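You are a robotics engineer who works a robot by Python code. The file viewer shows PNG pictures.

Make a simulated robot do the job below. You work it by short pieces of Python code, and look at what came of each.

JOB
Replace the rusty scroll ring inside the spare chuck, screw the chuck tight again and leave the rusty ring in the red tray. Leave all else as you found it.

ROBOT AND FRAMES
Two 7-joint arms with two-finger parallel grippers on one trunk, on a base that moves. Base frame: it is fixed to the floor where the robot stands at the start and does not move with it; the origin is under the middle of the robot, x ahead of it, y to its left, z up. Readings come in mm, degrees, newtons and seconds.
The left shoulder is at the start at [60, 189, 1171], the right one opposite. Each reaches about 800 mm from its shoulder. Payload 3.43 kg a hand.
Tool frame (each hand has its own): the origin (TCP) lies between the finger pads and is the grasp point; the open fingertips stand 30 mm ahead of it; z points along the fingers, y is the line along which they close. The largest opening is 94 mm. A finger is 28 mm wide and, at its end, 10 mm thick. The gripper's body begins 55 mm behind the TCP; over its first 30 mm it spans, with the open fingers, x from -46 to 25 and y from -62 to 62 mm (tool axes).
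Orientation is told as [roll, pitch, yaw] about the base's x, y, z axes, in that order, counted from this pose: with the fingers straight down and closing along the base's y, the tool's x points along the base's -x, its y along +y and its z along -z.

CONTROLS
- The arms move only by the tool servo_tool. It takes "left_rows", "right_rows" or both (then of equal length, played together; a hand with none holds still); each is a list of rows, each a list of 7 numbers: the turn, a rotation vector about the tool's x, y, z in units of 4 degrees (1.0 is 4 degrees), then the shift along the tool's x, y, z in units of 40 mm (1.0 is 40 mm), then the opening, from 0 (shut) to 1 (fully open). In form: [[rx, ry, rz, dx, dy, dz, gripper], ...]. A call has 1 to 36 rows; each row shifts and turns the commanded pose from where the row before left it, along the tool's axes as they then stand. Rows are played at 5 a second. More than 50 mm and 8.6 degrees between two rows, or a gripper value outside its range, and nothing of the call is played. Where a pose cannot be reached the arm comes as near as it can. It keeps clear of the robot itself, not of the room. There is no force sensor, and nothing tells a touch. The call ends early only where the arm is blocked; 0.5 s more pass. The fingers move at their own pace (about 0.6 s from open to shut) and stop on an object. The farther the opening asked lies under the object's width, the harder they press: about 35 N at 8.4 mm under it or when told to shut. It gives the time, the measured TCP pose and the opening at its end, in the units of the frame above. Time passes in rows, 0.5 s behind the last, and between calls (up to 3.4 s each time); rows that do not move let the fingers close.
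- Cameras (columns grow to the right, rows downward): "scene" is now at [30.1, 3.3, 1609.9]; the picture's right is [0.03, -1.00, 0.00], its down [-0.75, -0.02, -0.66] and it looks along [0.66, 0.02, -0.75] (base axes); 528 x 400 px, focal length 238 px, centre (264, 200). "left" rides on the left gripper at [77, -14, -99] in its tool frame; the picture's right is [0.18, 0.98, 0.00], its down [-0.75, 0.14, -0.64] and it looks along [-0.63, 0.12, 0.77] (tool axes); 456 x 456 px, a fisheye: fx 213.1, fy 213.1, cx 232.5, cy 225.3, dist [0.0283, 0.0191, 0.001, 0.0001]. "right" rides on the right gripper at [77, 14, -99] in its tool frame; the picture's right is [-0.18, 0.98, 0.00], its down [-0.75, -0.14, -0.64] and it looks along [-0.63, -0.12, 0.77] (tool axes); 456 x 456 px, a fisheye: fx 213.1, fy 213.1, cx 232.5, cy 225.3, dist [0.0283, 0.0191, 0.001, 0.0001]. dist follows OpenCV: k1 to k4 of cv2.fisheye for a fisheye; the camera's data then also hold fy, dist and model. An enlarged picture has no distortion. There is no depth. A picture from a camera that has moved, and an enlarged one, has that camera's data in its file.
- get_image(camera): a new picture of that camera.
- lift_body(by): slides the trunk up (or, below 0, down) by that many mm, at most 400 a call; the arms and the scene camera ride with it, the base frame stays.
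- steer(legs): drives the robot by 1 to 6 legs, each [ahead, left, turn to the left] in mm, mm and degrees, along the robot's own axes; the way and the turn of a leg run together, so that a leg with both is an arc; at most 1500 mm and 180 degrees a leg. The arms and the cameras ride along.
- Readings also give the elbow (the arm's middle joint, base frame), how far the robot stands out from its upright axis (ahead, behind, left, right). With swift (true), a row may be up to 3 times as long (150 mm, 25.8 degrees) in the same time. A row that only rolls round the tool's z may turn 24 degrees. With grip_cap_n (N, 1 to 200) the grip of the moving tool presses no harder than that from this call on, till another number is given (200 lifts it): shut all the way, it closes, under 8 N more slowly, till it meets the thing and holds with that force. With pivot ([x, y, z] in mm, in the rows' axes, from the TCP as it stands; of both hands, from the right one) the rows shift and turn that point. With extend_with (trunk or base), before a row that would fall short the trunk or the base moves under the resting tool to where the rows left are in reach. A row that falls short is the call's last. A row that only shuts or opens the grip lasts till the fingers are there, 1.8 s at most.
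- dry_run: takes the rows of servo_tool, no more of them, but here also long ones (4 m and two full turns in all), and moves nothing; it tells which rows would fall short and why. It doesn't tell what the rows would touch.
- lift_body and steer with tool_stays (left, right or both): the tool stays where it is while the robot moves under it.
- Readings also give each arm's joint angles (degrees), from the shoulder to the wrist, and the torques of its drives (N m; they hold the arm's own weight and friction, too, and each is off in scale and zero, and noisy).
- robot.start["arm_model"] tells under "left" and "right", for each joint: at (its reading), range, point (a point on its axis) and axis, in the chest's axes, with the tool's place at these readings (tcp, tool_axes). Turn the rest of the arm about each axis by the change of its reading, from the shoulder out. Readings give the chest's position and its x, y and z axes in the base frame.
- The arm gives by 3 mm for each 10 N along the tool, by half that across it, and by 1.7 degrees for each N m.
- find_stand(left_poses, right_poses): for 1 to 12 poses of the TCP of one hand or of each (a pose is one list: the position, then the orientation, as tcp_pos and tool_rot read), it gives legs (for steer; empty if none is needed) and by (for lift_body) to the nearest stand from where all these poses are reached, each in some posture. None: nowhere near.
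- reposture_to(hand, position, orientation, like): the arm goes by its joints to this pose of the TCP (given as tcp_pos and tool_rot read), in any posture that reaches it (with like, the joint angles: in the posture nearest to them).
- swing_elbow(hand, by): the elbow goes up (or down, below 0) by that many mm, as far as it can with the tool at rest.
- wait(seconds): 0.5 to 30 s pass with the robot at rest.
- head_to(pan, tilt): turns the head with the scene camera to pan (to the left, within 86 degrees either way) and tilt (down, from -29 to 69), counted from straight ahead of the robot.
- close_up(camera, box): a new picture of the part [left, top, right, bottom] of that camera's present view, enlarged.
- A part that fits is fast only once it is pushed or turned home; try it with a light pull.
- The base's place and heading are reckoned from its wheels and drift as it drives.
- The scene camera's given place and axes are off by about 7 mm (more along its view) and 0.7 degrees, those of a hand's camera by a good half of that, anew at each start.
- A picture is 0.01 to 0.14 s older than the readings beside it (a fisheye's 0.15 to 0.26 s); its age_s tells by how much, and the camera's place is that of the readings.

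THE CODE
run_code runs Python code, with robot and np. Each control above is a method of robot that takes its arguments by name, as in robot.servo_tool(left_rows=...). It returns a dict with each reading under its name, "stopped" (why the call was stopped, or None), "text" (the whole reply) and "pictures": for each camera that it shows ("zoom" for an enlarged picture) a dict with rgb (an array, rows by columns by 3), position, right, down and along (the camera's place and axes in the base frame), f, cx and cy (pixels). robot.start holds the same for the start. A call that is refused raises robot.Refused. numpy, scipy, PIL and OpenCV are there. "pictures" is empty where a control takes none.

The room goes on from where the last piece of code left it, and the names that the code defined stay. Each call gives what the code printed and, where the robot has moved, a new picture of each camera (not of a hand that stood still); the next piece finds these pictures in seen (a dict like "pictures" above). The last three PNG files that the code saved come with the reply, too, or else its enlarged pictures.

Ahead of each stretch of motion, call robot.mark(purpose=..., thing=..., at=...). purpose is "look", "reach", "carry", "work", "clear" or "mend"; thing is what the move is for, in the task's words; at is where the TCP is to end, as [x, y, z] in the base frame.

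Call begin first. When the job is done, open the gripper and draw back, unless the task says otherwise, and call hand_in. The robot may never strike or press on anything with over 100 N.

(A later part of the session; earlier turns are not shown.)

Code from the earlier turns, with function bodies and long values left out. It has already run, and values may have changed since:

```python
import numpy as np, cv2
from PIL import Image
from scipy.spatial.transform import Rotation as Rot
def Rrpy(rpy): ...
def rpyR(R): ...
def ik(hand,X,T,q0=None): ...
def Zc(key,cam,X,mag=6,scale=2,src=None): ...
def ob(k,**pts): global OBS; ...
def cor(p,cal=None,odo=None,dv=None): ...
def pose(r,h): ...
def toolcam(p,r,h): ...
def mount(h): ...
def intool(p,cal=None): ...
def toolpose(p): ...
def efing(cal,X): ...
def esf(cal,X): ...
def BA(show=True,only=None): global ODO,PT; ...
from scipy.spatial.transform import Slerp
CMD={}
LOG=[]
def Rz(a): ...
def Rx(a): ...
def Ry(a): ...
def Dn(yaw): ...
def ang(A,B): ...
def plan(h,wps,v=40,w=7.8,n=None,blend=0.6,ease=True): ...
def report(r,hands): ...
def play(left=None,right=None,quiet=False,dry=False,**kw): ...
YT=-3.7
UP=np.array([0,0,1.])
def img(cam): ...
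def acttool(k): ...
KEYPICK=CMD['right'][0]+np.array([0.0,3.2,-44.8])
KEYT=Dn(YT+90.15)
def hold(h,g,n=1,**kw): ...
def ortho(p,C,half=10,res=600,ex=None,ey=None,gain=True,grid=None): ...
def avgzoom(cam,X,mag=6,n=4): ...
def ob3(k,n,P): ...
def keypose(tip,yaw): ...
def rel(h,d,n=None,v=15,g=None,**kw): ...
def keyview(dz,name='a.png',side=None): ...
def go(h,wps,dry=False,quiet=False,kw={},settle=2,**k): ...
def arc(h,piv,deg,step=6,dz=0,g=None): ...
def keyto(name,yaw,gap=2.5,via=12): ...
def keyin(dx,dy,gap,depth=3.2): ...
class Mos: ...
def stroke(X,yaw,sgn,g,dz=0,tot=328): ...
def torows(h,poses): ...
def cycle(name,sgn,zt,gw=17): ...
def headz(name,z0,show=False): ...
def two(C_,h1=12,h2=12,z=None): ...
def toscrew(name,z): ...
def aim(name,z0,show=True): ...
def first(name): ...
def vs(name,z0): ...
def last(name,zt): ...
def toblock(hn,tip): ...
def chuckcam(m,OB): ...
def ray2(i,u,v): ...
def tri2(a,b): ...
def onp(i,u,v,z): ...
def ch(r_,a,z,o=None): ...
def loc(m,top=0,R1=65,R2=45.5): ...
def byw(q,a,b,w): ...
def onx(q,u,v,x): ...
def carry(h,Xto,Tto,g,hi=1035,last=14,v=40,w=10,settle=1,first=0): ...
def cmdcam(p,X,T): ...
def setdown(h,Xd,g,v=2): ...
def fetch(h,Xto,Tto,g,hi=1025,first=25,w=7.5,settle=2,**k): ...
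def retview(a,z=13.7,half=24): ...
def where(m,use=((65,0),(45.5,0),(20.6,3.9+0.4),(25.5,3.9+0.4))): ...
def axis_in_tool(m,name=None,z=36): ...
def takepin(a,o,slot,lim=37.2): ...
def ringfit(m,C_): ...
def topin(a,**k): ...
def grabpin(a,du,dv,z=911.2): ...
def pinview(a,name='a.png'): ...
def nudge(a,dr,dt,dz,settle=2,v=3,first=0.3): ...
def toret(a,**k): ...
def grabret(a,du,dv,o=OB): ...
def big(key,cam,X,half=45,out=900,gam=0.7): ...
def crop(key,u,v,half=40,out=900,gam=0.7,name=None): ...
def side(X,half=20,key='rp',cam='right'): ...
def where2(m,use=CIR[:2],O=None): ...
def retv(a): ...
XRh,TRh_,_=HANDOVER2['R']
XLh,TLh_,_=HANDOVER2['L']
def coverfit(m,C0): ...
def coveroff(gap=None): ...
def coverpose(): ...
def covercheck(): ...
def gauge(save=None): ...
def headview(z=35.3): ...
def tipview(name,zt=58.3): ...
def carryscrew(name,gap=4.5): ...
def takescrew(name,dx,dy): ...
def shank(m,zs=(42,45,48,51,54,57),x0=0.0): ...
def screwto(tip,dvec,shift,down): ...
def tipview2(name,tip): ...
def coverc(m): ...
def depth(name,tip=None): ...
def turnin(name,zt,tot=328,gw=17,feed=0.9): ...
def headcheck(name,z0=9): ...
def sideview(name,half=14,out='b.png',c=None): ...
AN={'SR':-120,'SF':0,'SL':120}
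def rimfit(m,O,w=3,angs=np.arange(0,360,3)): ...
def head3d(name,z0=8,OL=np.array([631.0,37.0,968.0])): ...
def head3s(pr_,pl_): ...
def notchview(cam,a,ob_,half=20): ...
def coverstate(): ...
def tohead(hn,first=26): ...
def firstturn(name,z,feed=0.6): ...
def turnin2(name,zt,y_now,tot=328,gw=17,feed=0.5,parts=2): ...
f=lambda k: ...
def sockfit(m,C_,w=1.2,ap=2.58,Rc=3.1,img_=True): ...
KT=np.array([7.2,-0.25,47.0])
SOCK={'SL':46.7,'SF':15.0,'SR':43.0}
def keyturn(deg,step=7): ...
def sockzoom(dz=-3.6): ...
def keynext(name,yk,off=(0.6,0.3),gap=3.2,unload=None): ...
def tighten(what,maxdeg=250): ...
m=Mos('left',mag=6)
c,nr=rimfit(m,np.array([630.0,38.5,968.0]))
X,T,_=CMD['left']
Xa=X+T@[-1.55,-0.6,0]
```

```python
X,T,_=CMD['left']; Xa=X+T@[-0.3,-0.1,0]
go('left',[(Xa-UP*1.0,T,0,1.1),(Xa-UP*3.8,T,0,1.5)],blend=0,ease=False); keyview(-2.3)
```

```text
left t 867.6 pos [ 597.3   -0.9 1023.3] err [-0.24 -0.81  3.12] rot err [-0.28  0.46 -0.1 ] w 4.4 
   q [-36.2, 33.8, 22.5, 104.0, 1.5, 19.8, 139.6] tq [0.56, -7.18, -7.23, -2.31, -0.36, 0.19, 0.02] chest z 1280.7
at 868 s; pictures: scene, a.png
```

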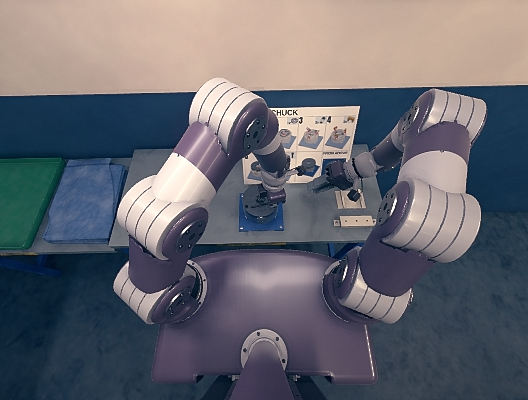

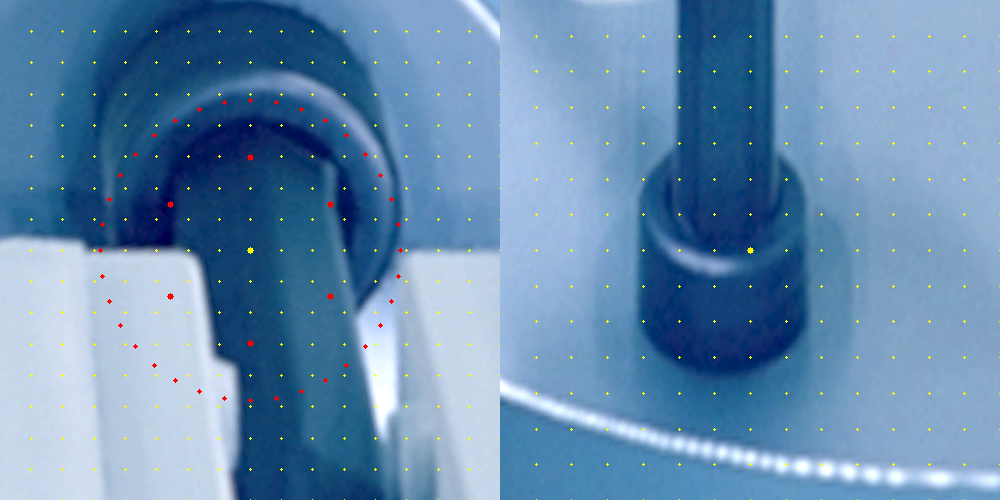

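```python
p=arc('left',KT,4.0,2.0,0.4); r=play(left=p+[p[-1]]*2); keyview(-2.0)
```

```text
left t 868.8 pos [ 595.1   -1.4 1022.9] err [-1.95 -1.19  2.32] rot err [-0.15 -0.24 -0.1 ] w 4.4 
   q [-36.6, 33.6, 22.8, 104.4, 0.0, 18.9, 145.5] tq [0.42, -8.6, -8.15, -1.44, -0.26, 0.73, 0.02] chest z 1281.9
at 869 s; pictures: scene, left, a.png
```

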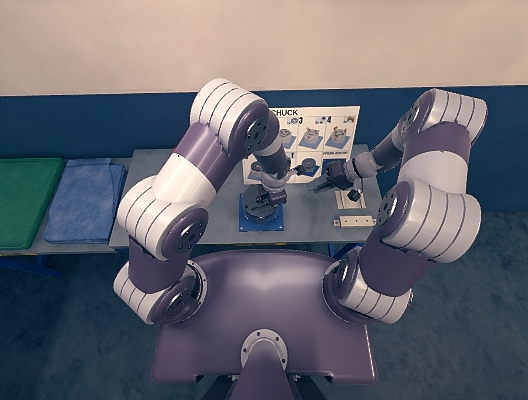

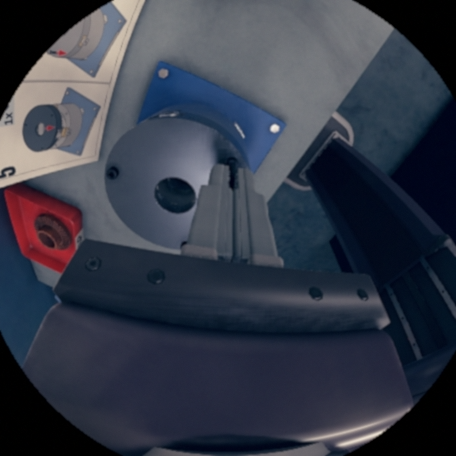

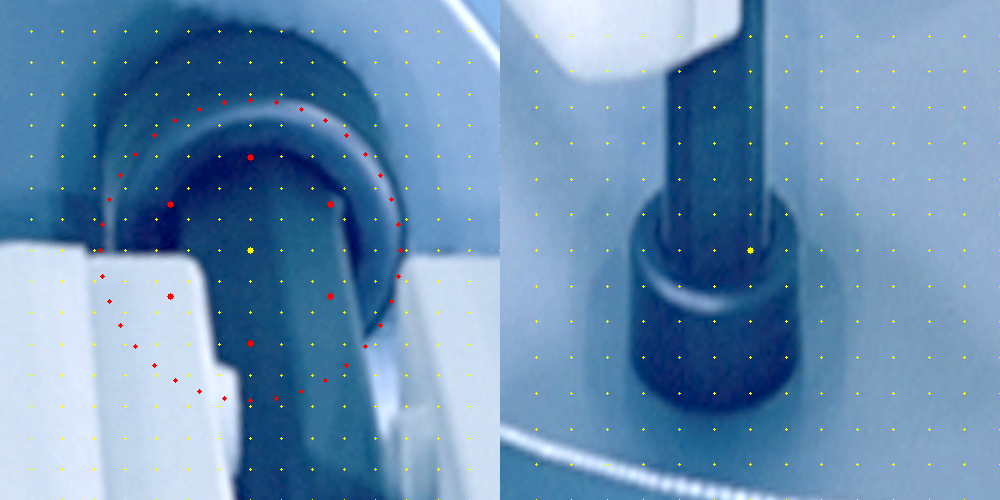

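```python
X,T,_=CMD['left']; CMD_=play(left=[(X-UP*0.4,T,0)],quiet=True)
def tighten2(what,first=112,maxdeg=290):
    robot.mark(purpose='work',thing=what+', tightened with the hex key',at=(CMD['left'][0]-UP*1.5).tolist())
    X,T,_=CMD['left']; r=play(left=[(X-UP*0.8,T,0)],quiet=True); tot=0; step=first
    while tot<maxdeg:
        lag,t7,w_=keyturn(step); tot+=step; t_=max(-t7,(lag-0.1)/1.7)
        if -t7>0.8 or w_>5.35: break
        step=28 if t_<0.16 else 14 if t_<0.5 else 7
    print('turned',tot); return tot
tighten2('near right screw',first=56); keyview(-3.3)
```

```text
yaw 47.8 lag -0.10 J7 0.16 w 4.4 err [-2.26 -1.66  2.97] [1.52, -8.21, -7.68, -1.95, -0.55, 0.32, 0.16]
yaw 19.8 lag -0.20 J7 0.33 w 4.4 err [-0.9  -0.64  2.15] [1.27, -7.74, -7.78, -2.17, -0.86, 0.3, 0.33]
yaw -8.2 lag 0.10 J7 -0.01 w 4.4 err [-1.77 -1.48  3.43] [0.51, -7.76, -7.64, -2.1, -0.4, 0.44, -0.01]
yaw -36.2 lag -0.10 J7 -0.06 w 4.4 err [-2.37 -2.31  2.41] [1.01, -9.61, -9.17, -3.34, -0.37, -0.23, -0.06]
yaw -64.2 lag 0.40 J7 -0.27 w 4.4 err [-1.27 -0.99  0.68] [0.39, -8.96, -9.75, -4.16, -0.63, -0.04, -0.27]
yaw -78.2 lag 0.50 J7 -0.47 w 4.3 err [-1.93 -1.47  2.02] [-0.21, -8.82, -8.89, -4.2, -0.71, -0.53, -0.47]
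yaw -92.2 lag 1.10 J7 -0.61 w 4.4 err [-2.28 -1.66  0.86] [-0.32, -9.69, -9.64, -4.03, -0.69, -0.36, -0.61]
yaw -99.2 lag 1.00 J7 -0.70 w 4.6 err [-1.61 -0.21  3.48] [-0.28, -9.23, -10.08, -4.22, -0.91, -0.19, -0.7]
yaw -106.2 lag 1.30 J7 -0.74 w 5.1 err [-1.64 -0.78  2.8 ] [-0.9, -9.63, -9.37, -3.64, -0.99, -0.21, -0.74]
yaw -113.2 lag 1.20 J7 -0.86 w 5.8 err [-1.3  -0.95  2.82] [-1.72, -9.05, -8.36, -2.45, -0.63, 0.21, -0.86]
turned 217
at 880 s; pictures: scene, left, a.png
```

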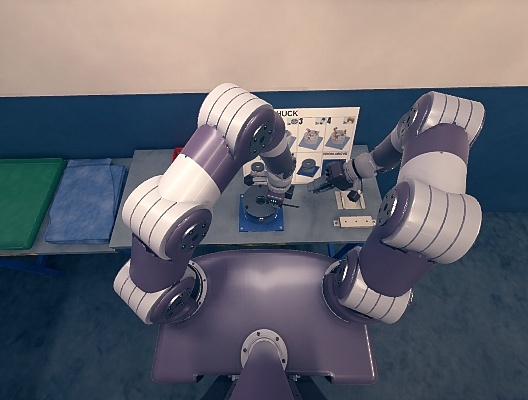

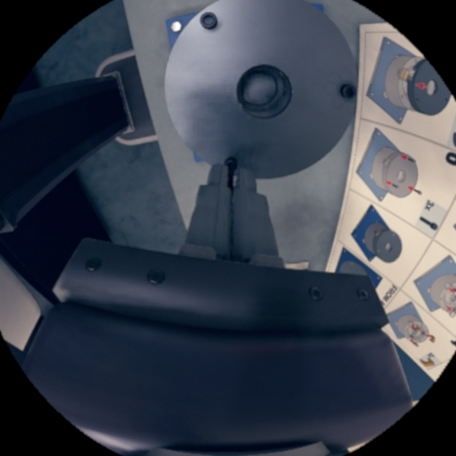

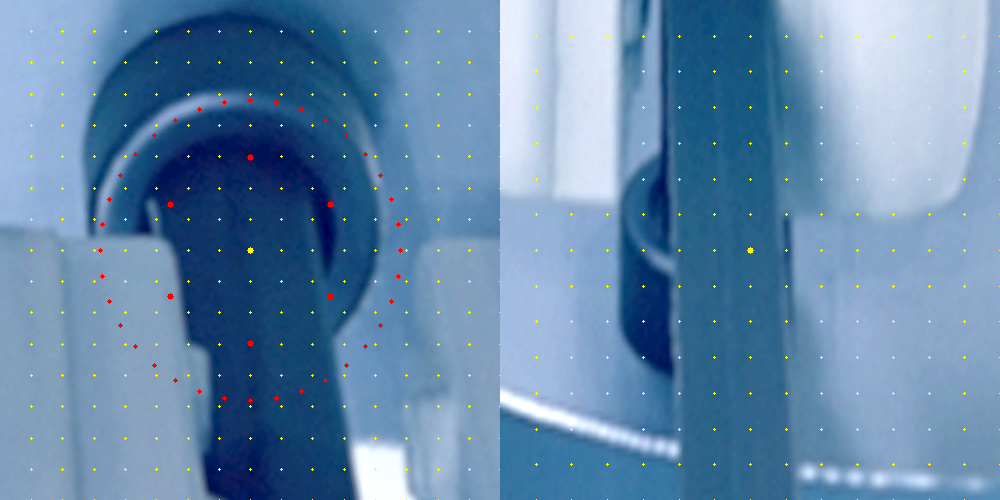

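```python
lag,t7,w_=keyturn(-8.0)
robot.mark(purpose='carry',thing='hex key, to the right hand and back to its rest',at=XLh.tolist())
X,T,_=CMD['left']; y0=rpyR(T)[2]; sl=Slerp([0,1],Rot.from_matrix([Dn(-25),TLh_]))
pl=plan('left',[(X+UP*10,T,0,4),(X+UP*32+[0,14,0],Dn(y0*0.6),0),(np.array([598,30,1072.]),sl(0.15).as_matrix(),0),(XLh,TLh_,0)],v=25,w=11,blend=0.45)
pre=XRh-TRh_[:,2]*34
pr=plan('right',[(pre-TRh_[:,2]*25+[0,-25,-15],TRh_,22),(pre,TRh_,22,12)],v=26); pr=[tuple(CMD['right'])]*max(len(pl)+2-len(pr),0)+pr; pr+=[pr[-1]]*2
for i in range(len(pr)):
    a_,b_=pl[min(i,len(pl)-1)],pr[i]; k=[a_[0]+a_[1]@[x,0,17] for x in np.linspace(8,-70,9)]+[a_[0]+a_[1]@KT]; tipR=b_[0]+b_[1][:,2]*30; print(i,a_[0].round(),b_[0].round(),round(min(np.linalg.norm(q-tipR) for q in k)))
assert play(left=pl,right=pr,dry=True)
r=play(left=pl,right=pr,swift=True)
m2=Mos('right'); Image.fromarray(m2.ortho([25,0,21+34],50,1000,ex=[1,0,0],ey=[0,-1,0],base=False,grid=5)).save('b.png')
m=Mos('left'); Image.fromarray(m.ortho([5,0,47],10,600,ex=[1,0,0],ey=[0,-1,0],base=False,grid=1)).save('a.png')
```

```text
yaw -105.2 lag -0.10 J7 -0.08 w 4.2 err [-2.26 -0.65  2.8 ] [-0.59, -9.38, -8.45, -2.63, -0.1, 0.09, -0.08]
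0 [ 597.  -14. 1020.] [ 620. -150. 1055.] 70
1 [ 597.  -14. 1024.] [ 620. -150. 1055.] 69
2 [ 597.  -14. 1028.] [ 620. -150. 1055.] 67
3 [ 597.  -12. 1032.] [ 620. -150. 1055.] 61
4 [ 597.   -8. 1038.] [ 620. -150. 1055.] 56
5 [ 597.   -5. 1043.] [ 620. -150. 1055.] 57
6 [ 597.   -1. 1049.] [ 620. -150. 1055.] 64
7 [ 597.    5. 1054.] [ 620. -150. 1055.] 77
8 [ 598.   13. 1060.] [ 621. -143. 1059.] 87
9 [ 598.   20. 1065.] [ 624. -124. 1071.] 86
10 [ 598.   28. 1070.] [ 628. -103. 1085.] 85
11 [ 598.   33. 1075.] [ 631.  -82. 1098.] 76
12 [ 599.   37. 1079.] [ 634.  -62. 1110.] 65
13 [ 599.   41. 1083.] [ 636.  -46. 1116.] 56
14 [ 599.   44. 1086.] [ 637.  -34. 1116.] 47
15 [ 600.   46. 1088.] [ 637.  -23. 1116.] 38
16 [ 600.   46. 1088.] [ 637.  -12. 1115.] 29
17 [ 600.   46. 1088.] [ 637.   -8. 1115.] 26
18 [ 600.   46. 1088.] [ 637.   -8. 1115.] 26
19 [ 600.   46. 1088.] [ 637.   -8. 1115.] 26
dry 20 every row is in reach
left t 885.2 pos [ 600.    43.7 1090.2] err [ 0.41 -2.1   2.68] rot err [ 0.23  0.39 -0.1 ] w 4.2 
   q [-5.3, 11.7, 48.8, 105.0, 81.5, 45.1, -68.9] tq [-0.41, -6.61, -8.31, -2.7, 0.19, 0.9, -0.04] chest z 1284.6
right t 885.2 pos [ 639.    -9.4 1113.7] err [ 1.52 -1.1  -1.18] rot err [-0.11 -0.09 -0.5 ] w 21.0 
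   q [-1.9, 12.4, 48.1, 94.2, 67.8, 49.8, -56.1] tq [-0.06, -10.54, -8.02, -2.76, 0.38, 0.7, 0.01] chest z 1284.6
at 885 s; pictures: scene, right, left, b.png, a.png
```

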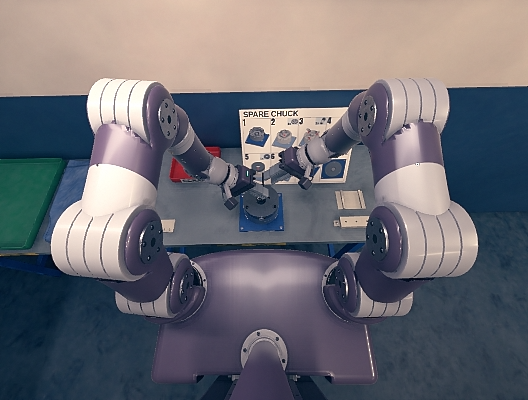

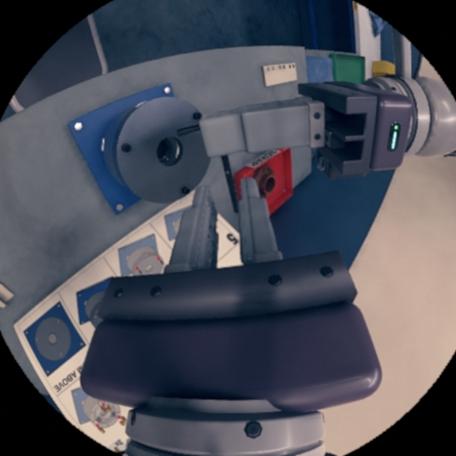

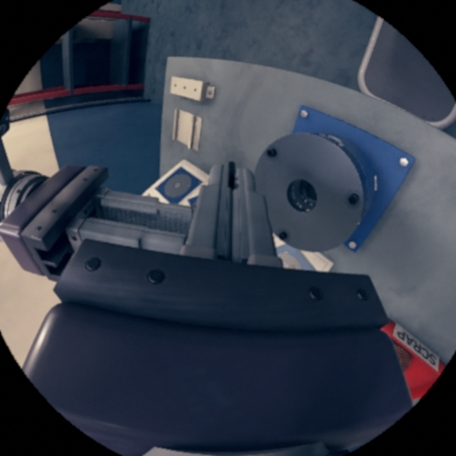

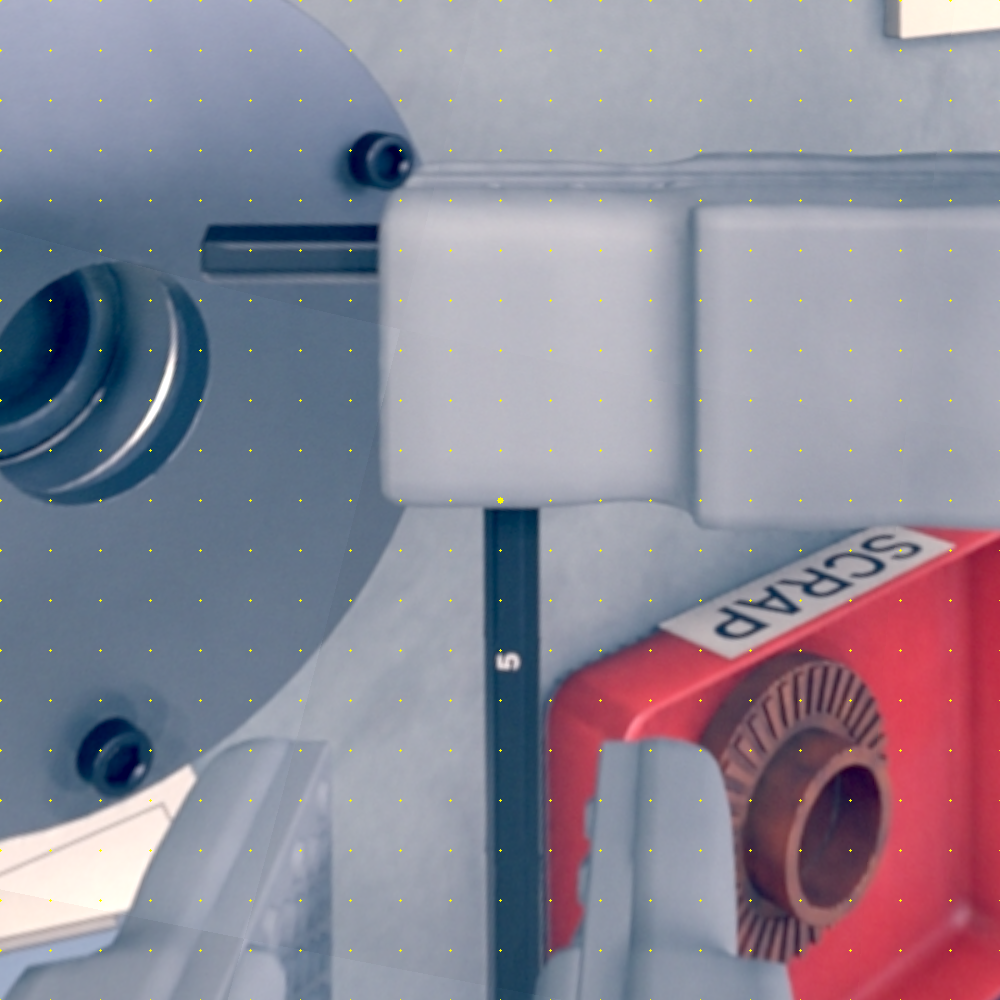

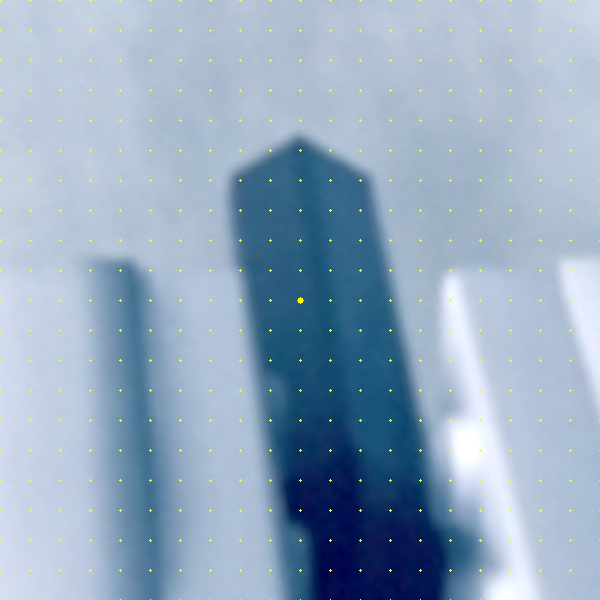

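```python
X,T,_=CMD['right']; Xg=X+T@[-0.6,1.2,34]
p=plan('right',[(Xg-T[:,2]*5,T,22,12),(Xg,T,22,5)],blend=0,ease=False)
r=play(right=p+[p[-1],(Xg,T,0)],grip_cap_n=200); assert 3.5<r['right_gripper_width']<6
XL,TL,_=CMD['left']; r=play(left=[(XL,TL,24)],quiet=True)
robot.mark(purpose='carry',thing='hex key, back onto its rest',at=KEYPICK.tolist())
WLend=np.array([590,260,1090.])
pl=plan('left',[(XL-TL[:,2]*42,TL,26,14),(WLend,Dn(YT),70)],v=28,w=7)
sl=Slerp([0,1],Rot.from_matrix([T,Dn(YT+25)]))
pr=[tuple(CMD['right'])]*3+plan('right',[(np.array([640,-110,1065.]),sl(0.8).as_matrix(),0),(np.array([640,-250,990.]),Dn(YT+65),0),(KEYPICK+UP*40,KEYT,0),(KEYPICK+UP*16,KEYT,0,14),(KEYPICK+UP*7,KEYT,0,5)],v=32,w=10,blend=0.5); pr+=[pr[-1]]*2
assert play(left=pl,right=pr,dry=True)
r=play(left=pl,right=pr,swift=True)
m2=Mos('right'); Image.fromarray(m2.ortho([15,0,21.5],60,1080,ex=[1,0,0],ey=[0,-1,0],base=False,grid=5)).save('b.png')
Image.fromarray(m2.ortho([15,0,21.5+2.5+7],60,1080,ex=[1,0,0],ey=[0,-1,0],base=False,grid=5)).save('a.png')
```

```text
right t 886.9 pos [ 641.5   15.6 1091.1] err [ 1.82 -0.9  -0.59] rot err [-0.12 -0.29 -0.3 ] w 4.5 
   q [-6.2, 15.3, 50.3, 91.4, 72.9, 47.4, -58.4] tq [-0.48, -11.76, -8.8, -3.03, 0.8, 1.44, 0.21] chest z 1284.6
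dry 22 every row is in reach
left t 892.1 pos [ 588.4  257.1 1091.2] err [-1.6 -2.9  1.2] rot err [ 0.41  0.17 -0.1 ] w 69.9 
   q [8.5, 9.9, 27.6, 125.5, -1.0, 17.0, -6.2] tq [-0.3, -5.63, -7.39, -2.53, -0.08, 0.12, 0.02] chest z 1284.2
right t 892.1 pos [ 636.9 -311.2  899.2] err [-1.55 -1.54 -2.1 ] rot err [ 0.31  0.08 -0.25] w 4.5 
   q [21.9, 49.6, 39.6, 74.7, 0.7, 16.3, -113.9] tq [-0.14, -13.56, -7.29, -2.4, -0.03, -0.1, 0.0] chest z 1284.2
at 892 s; pictures: scene, right, left, b.png, a.png
```

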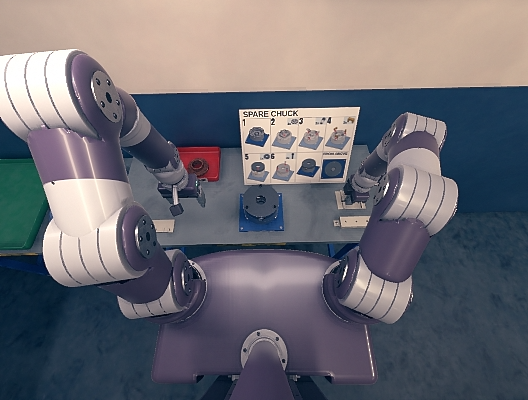

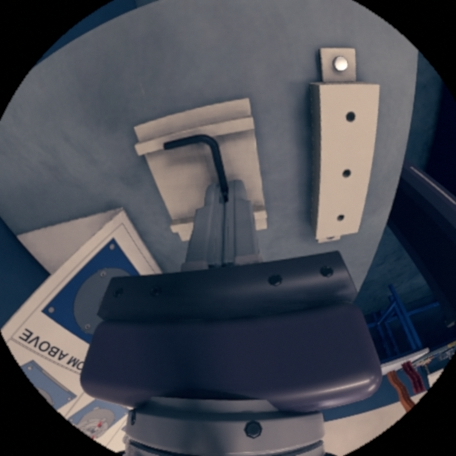

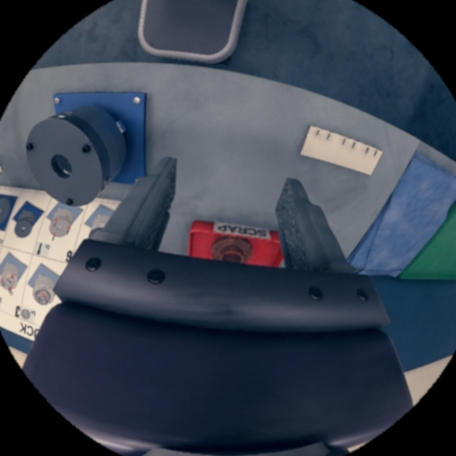

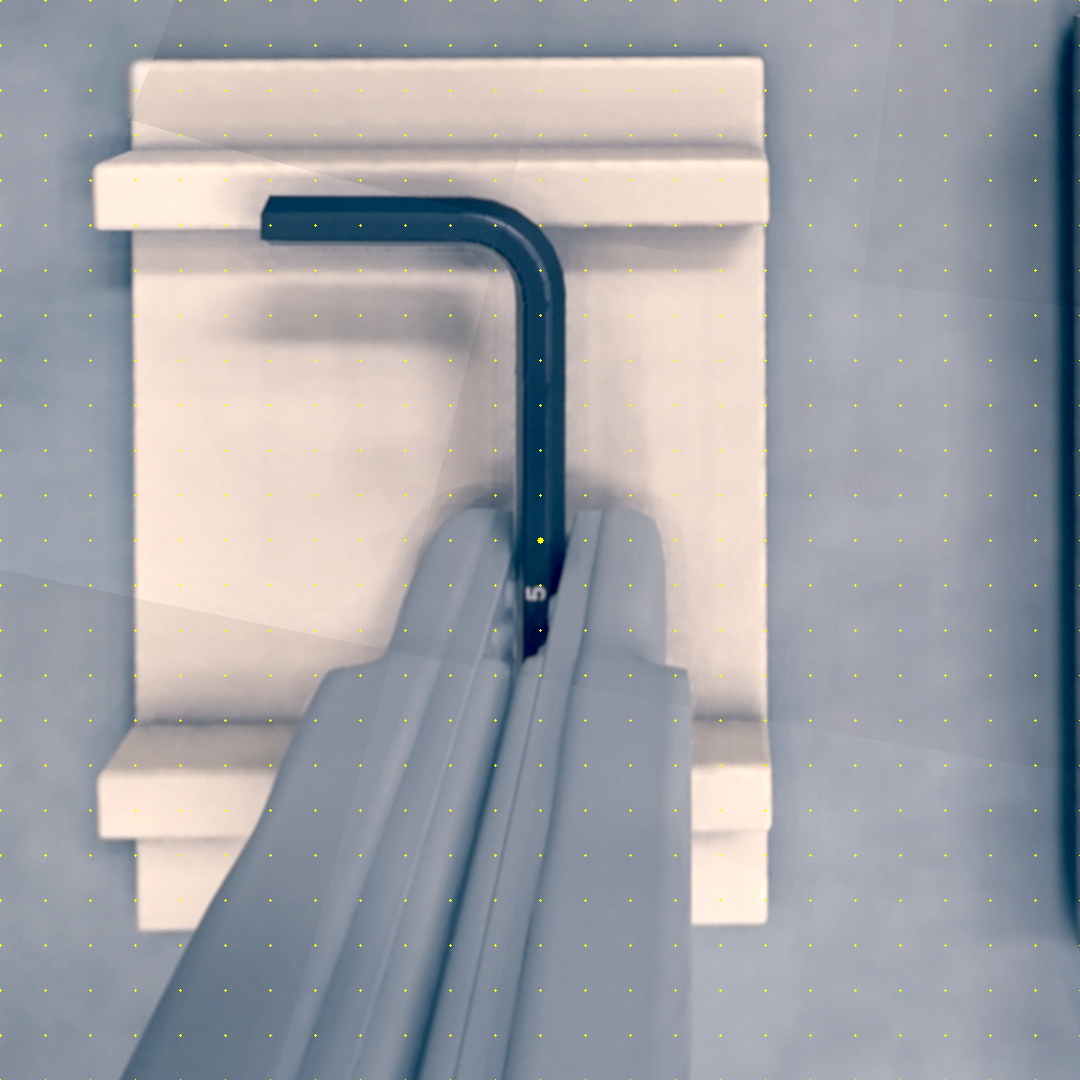

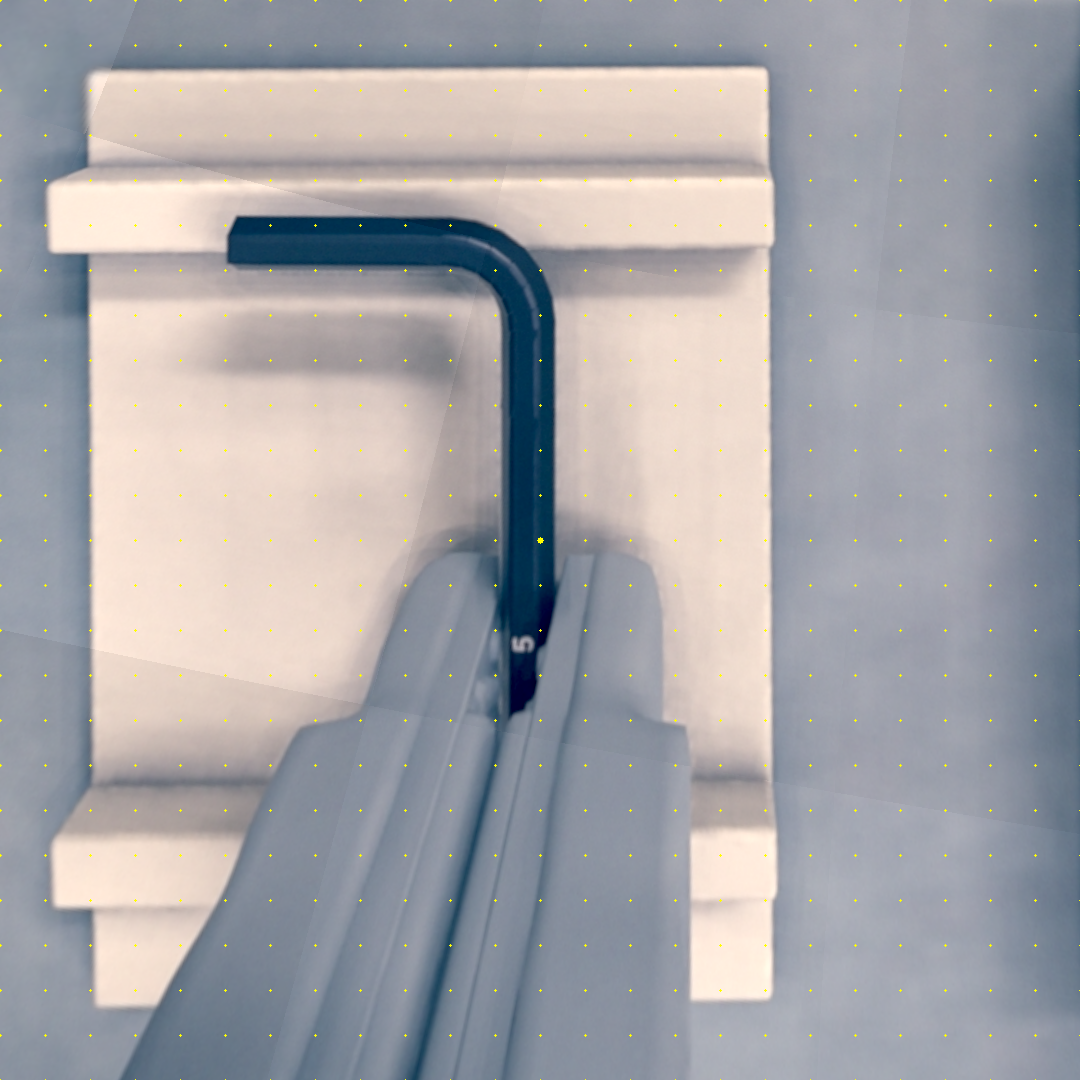

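```python
X,T,_=CMD['right']
r=go('right',[(X-UP*6.7,T,0,2.2)],blend=0,ease=False)
m2=Mos('right'); Image.fromarray(m2.ortho([15,0,24],60,1080,ex=[1,0,0],ey=[0,-1,0],base=False,grid=5)).save('b.png')
```

```text
right t 893.4 pos [ 637.  -312.   893.9] err [-1.45 -2.34 -0.7 ] rot err [ 0.51  0.17 -0.25] w 4.5 
   q [21.9, 50.6, 39.5, 74.0, 1.3, 16.2, -114.5] tq [-0.03, -12.45, -6.39, -2.01, -0.05, -0.17, -0.02] chest z 1284.3
at 893 s; pictures: scene, right, b.png
```

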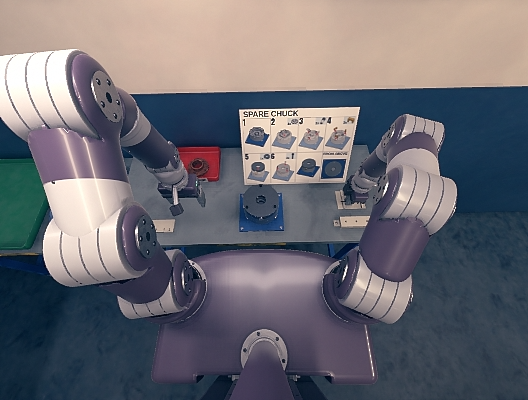

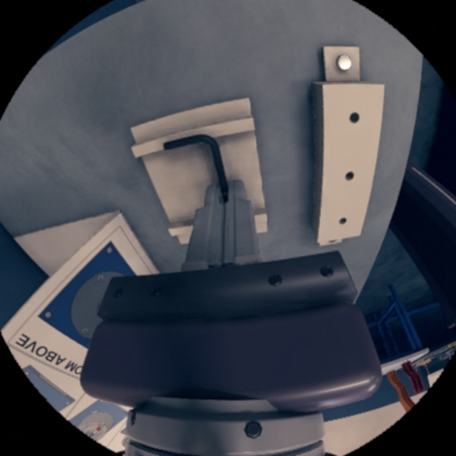

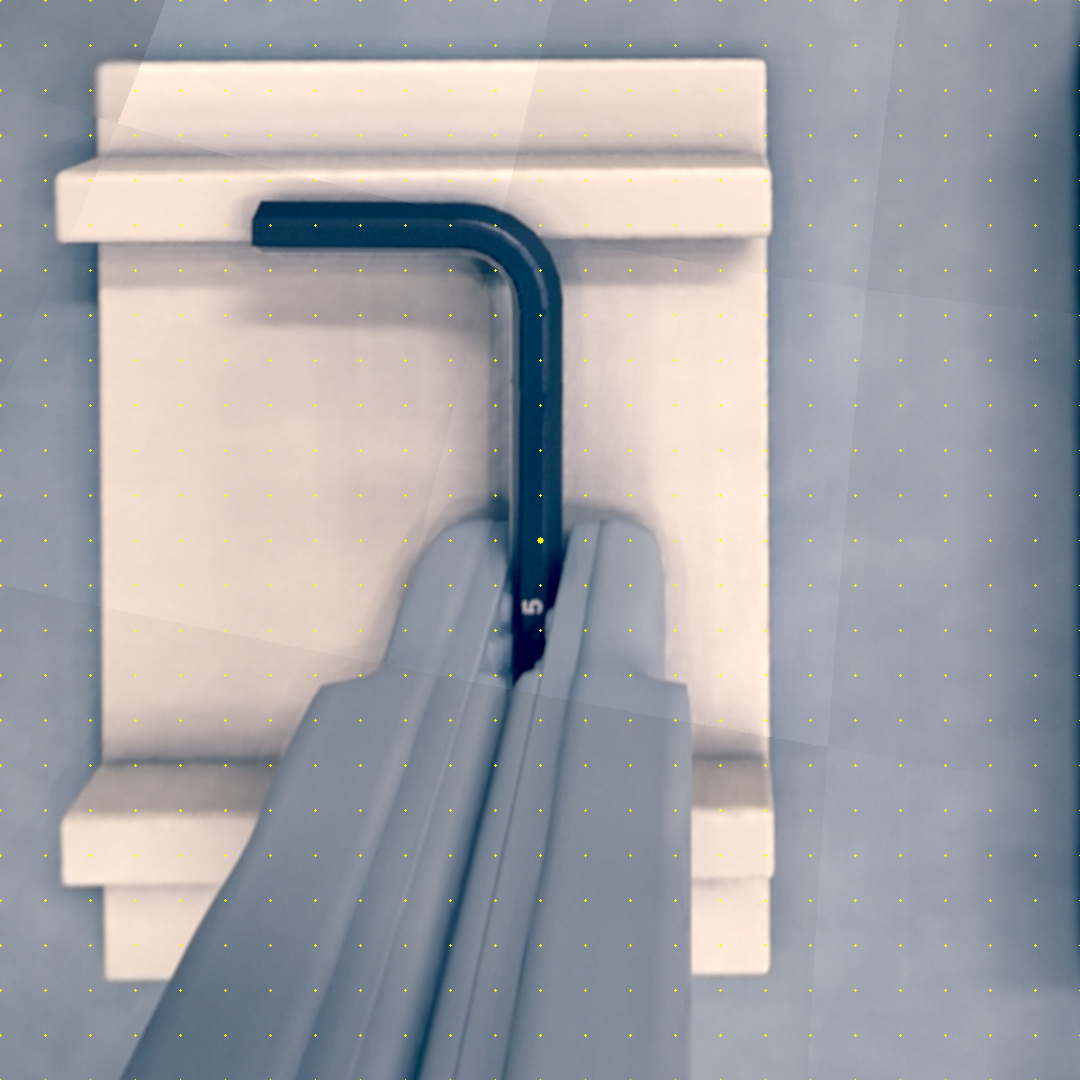

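```python
WRend=np.array([585,-270,1075.])
robot.mark(purpose='clear',thing='hex key',at=WRend.tolist())
X,T,_=CMD['right']; r=play(right=[(X+UP*0.5,T,20)],quiet=True)
p=plan('right',[(X+UP*24,T,24,10),(X+UP*90+[-15,10,0],Dn(YT+60),50),(WRend,Dn(YT+10),70)],v=28,w=7.8); p+=[p[-1]]*2
assert play(right=p,dry=True)
r=play(right=p)
m2=Mos('right'); Image.fromarray(m2.ortho(np.array([620,-320,872.]),110,990,grid=10)).save('a.png')
Zc('sc','scene',[630,39,950],6); Zc('s2','scene',[790,300,870],5)
```

```text
dry 17 every row is in reach
right t 897.8 pos [ 585.6 -269.6 1074.7] err [ 0.6  0.4 -0.3] rot err [-0.13  0.29 -0.3 ] w 70.8 
   q [19.3, 12.4, 39.0, 104.2, -0.6, 24.5, -29.8] tq [-0.18, -10.3, -7.56, -2.47, 0.01, 0.02, -0.05] chest z 1284.2
at 898 s; pictures: scene, right, a.png, sc.png, s2.png
```

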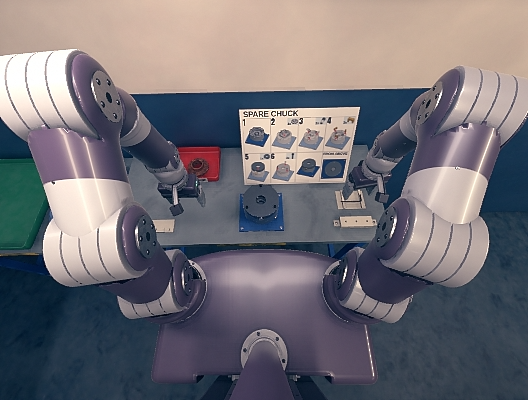

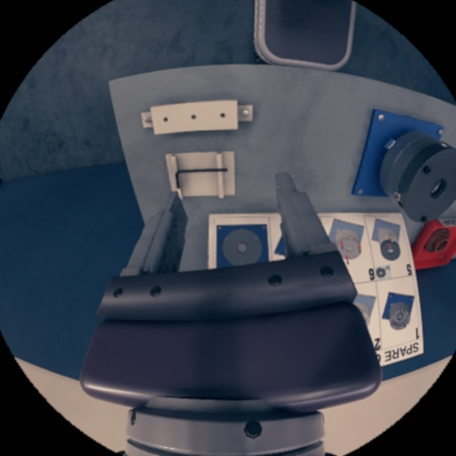

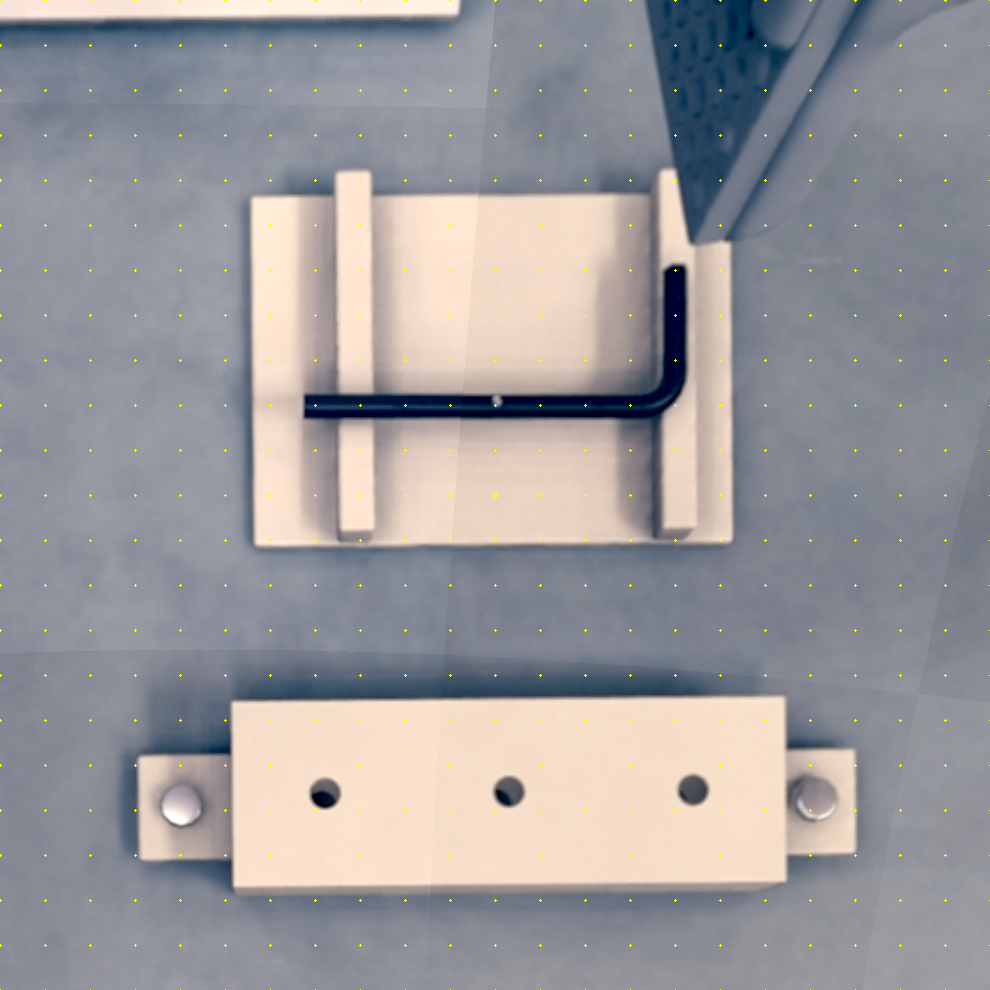

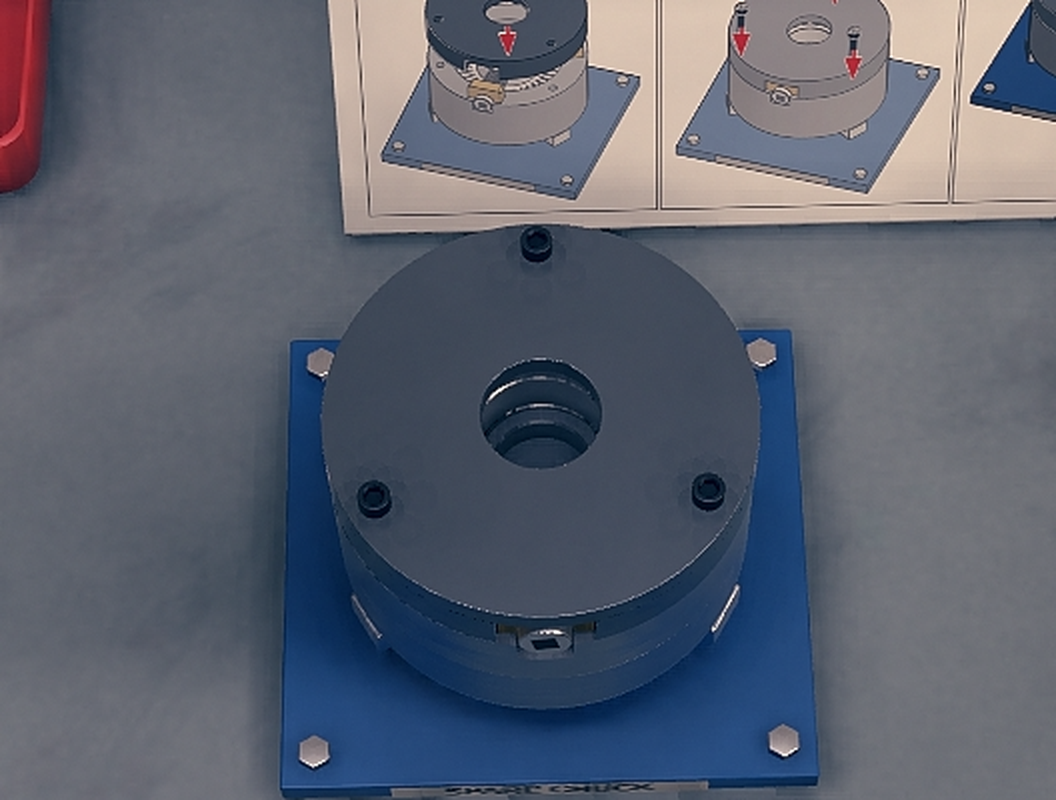

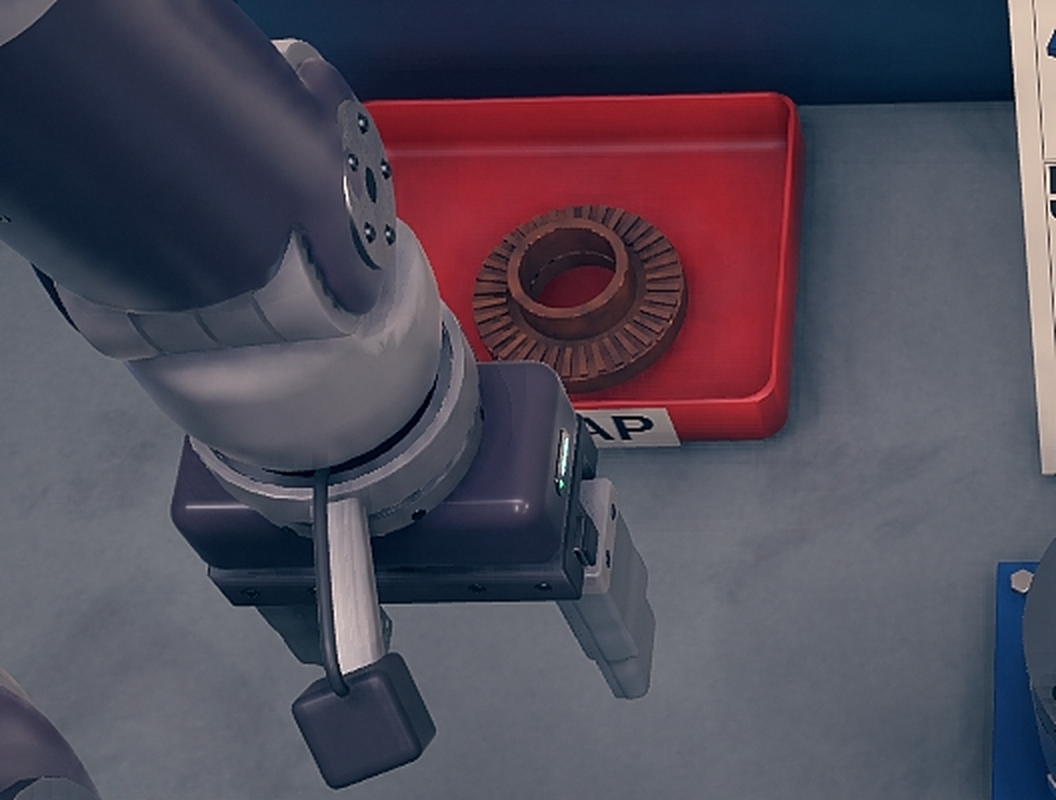

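```python
from PIL import Image
r = robot.get_image(camera="scene")
Image.fromarray(r["pictures"]["scene"]["rgb"]).resize((1056,800), Image.LANCZOS).save("final_scene.png")
z = robot.close_up(camera="scene", box=[150,110,390,290])
Image.fromarray(z["pictures"]["zoom"]["rgb"]).save("final_zoom.png")
print(r["text"][:800])
```

```text
taken
at 898 s; pictures: final_scene.png, final_zoom.png
```

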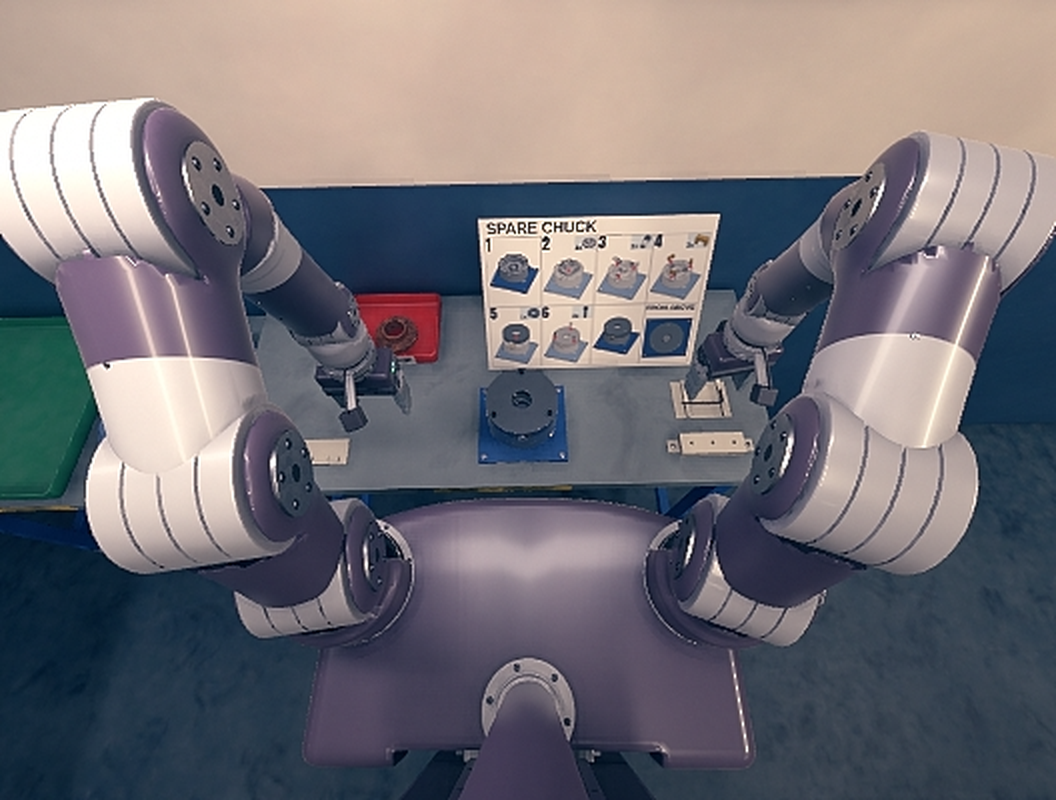

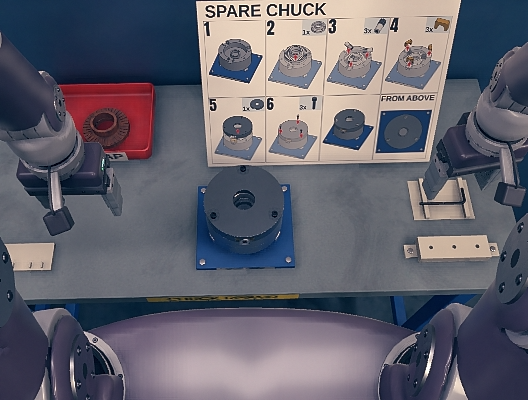

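Request:
hand_in()

```text
Handed in.
```

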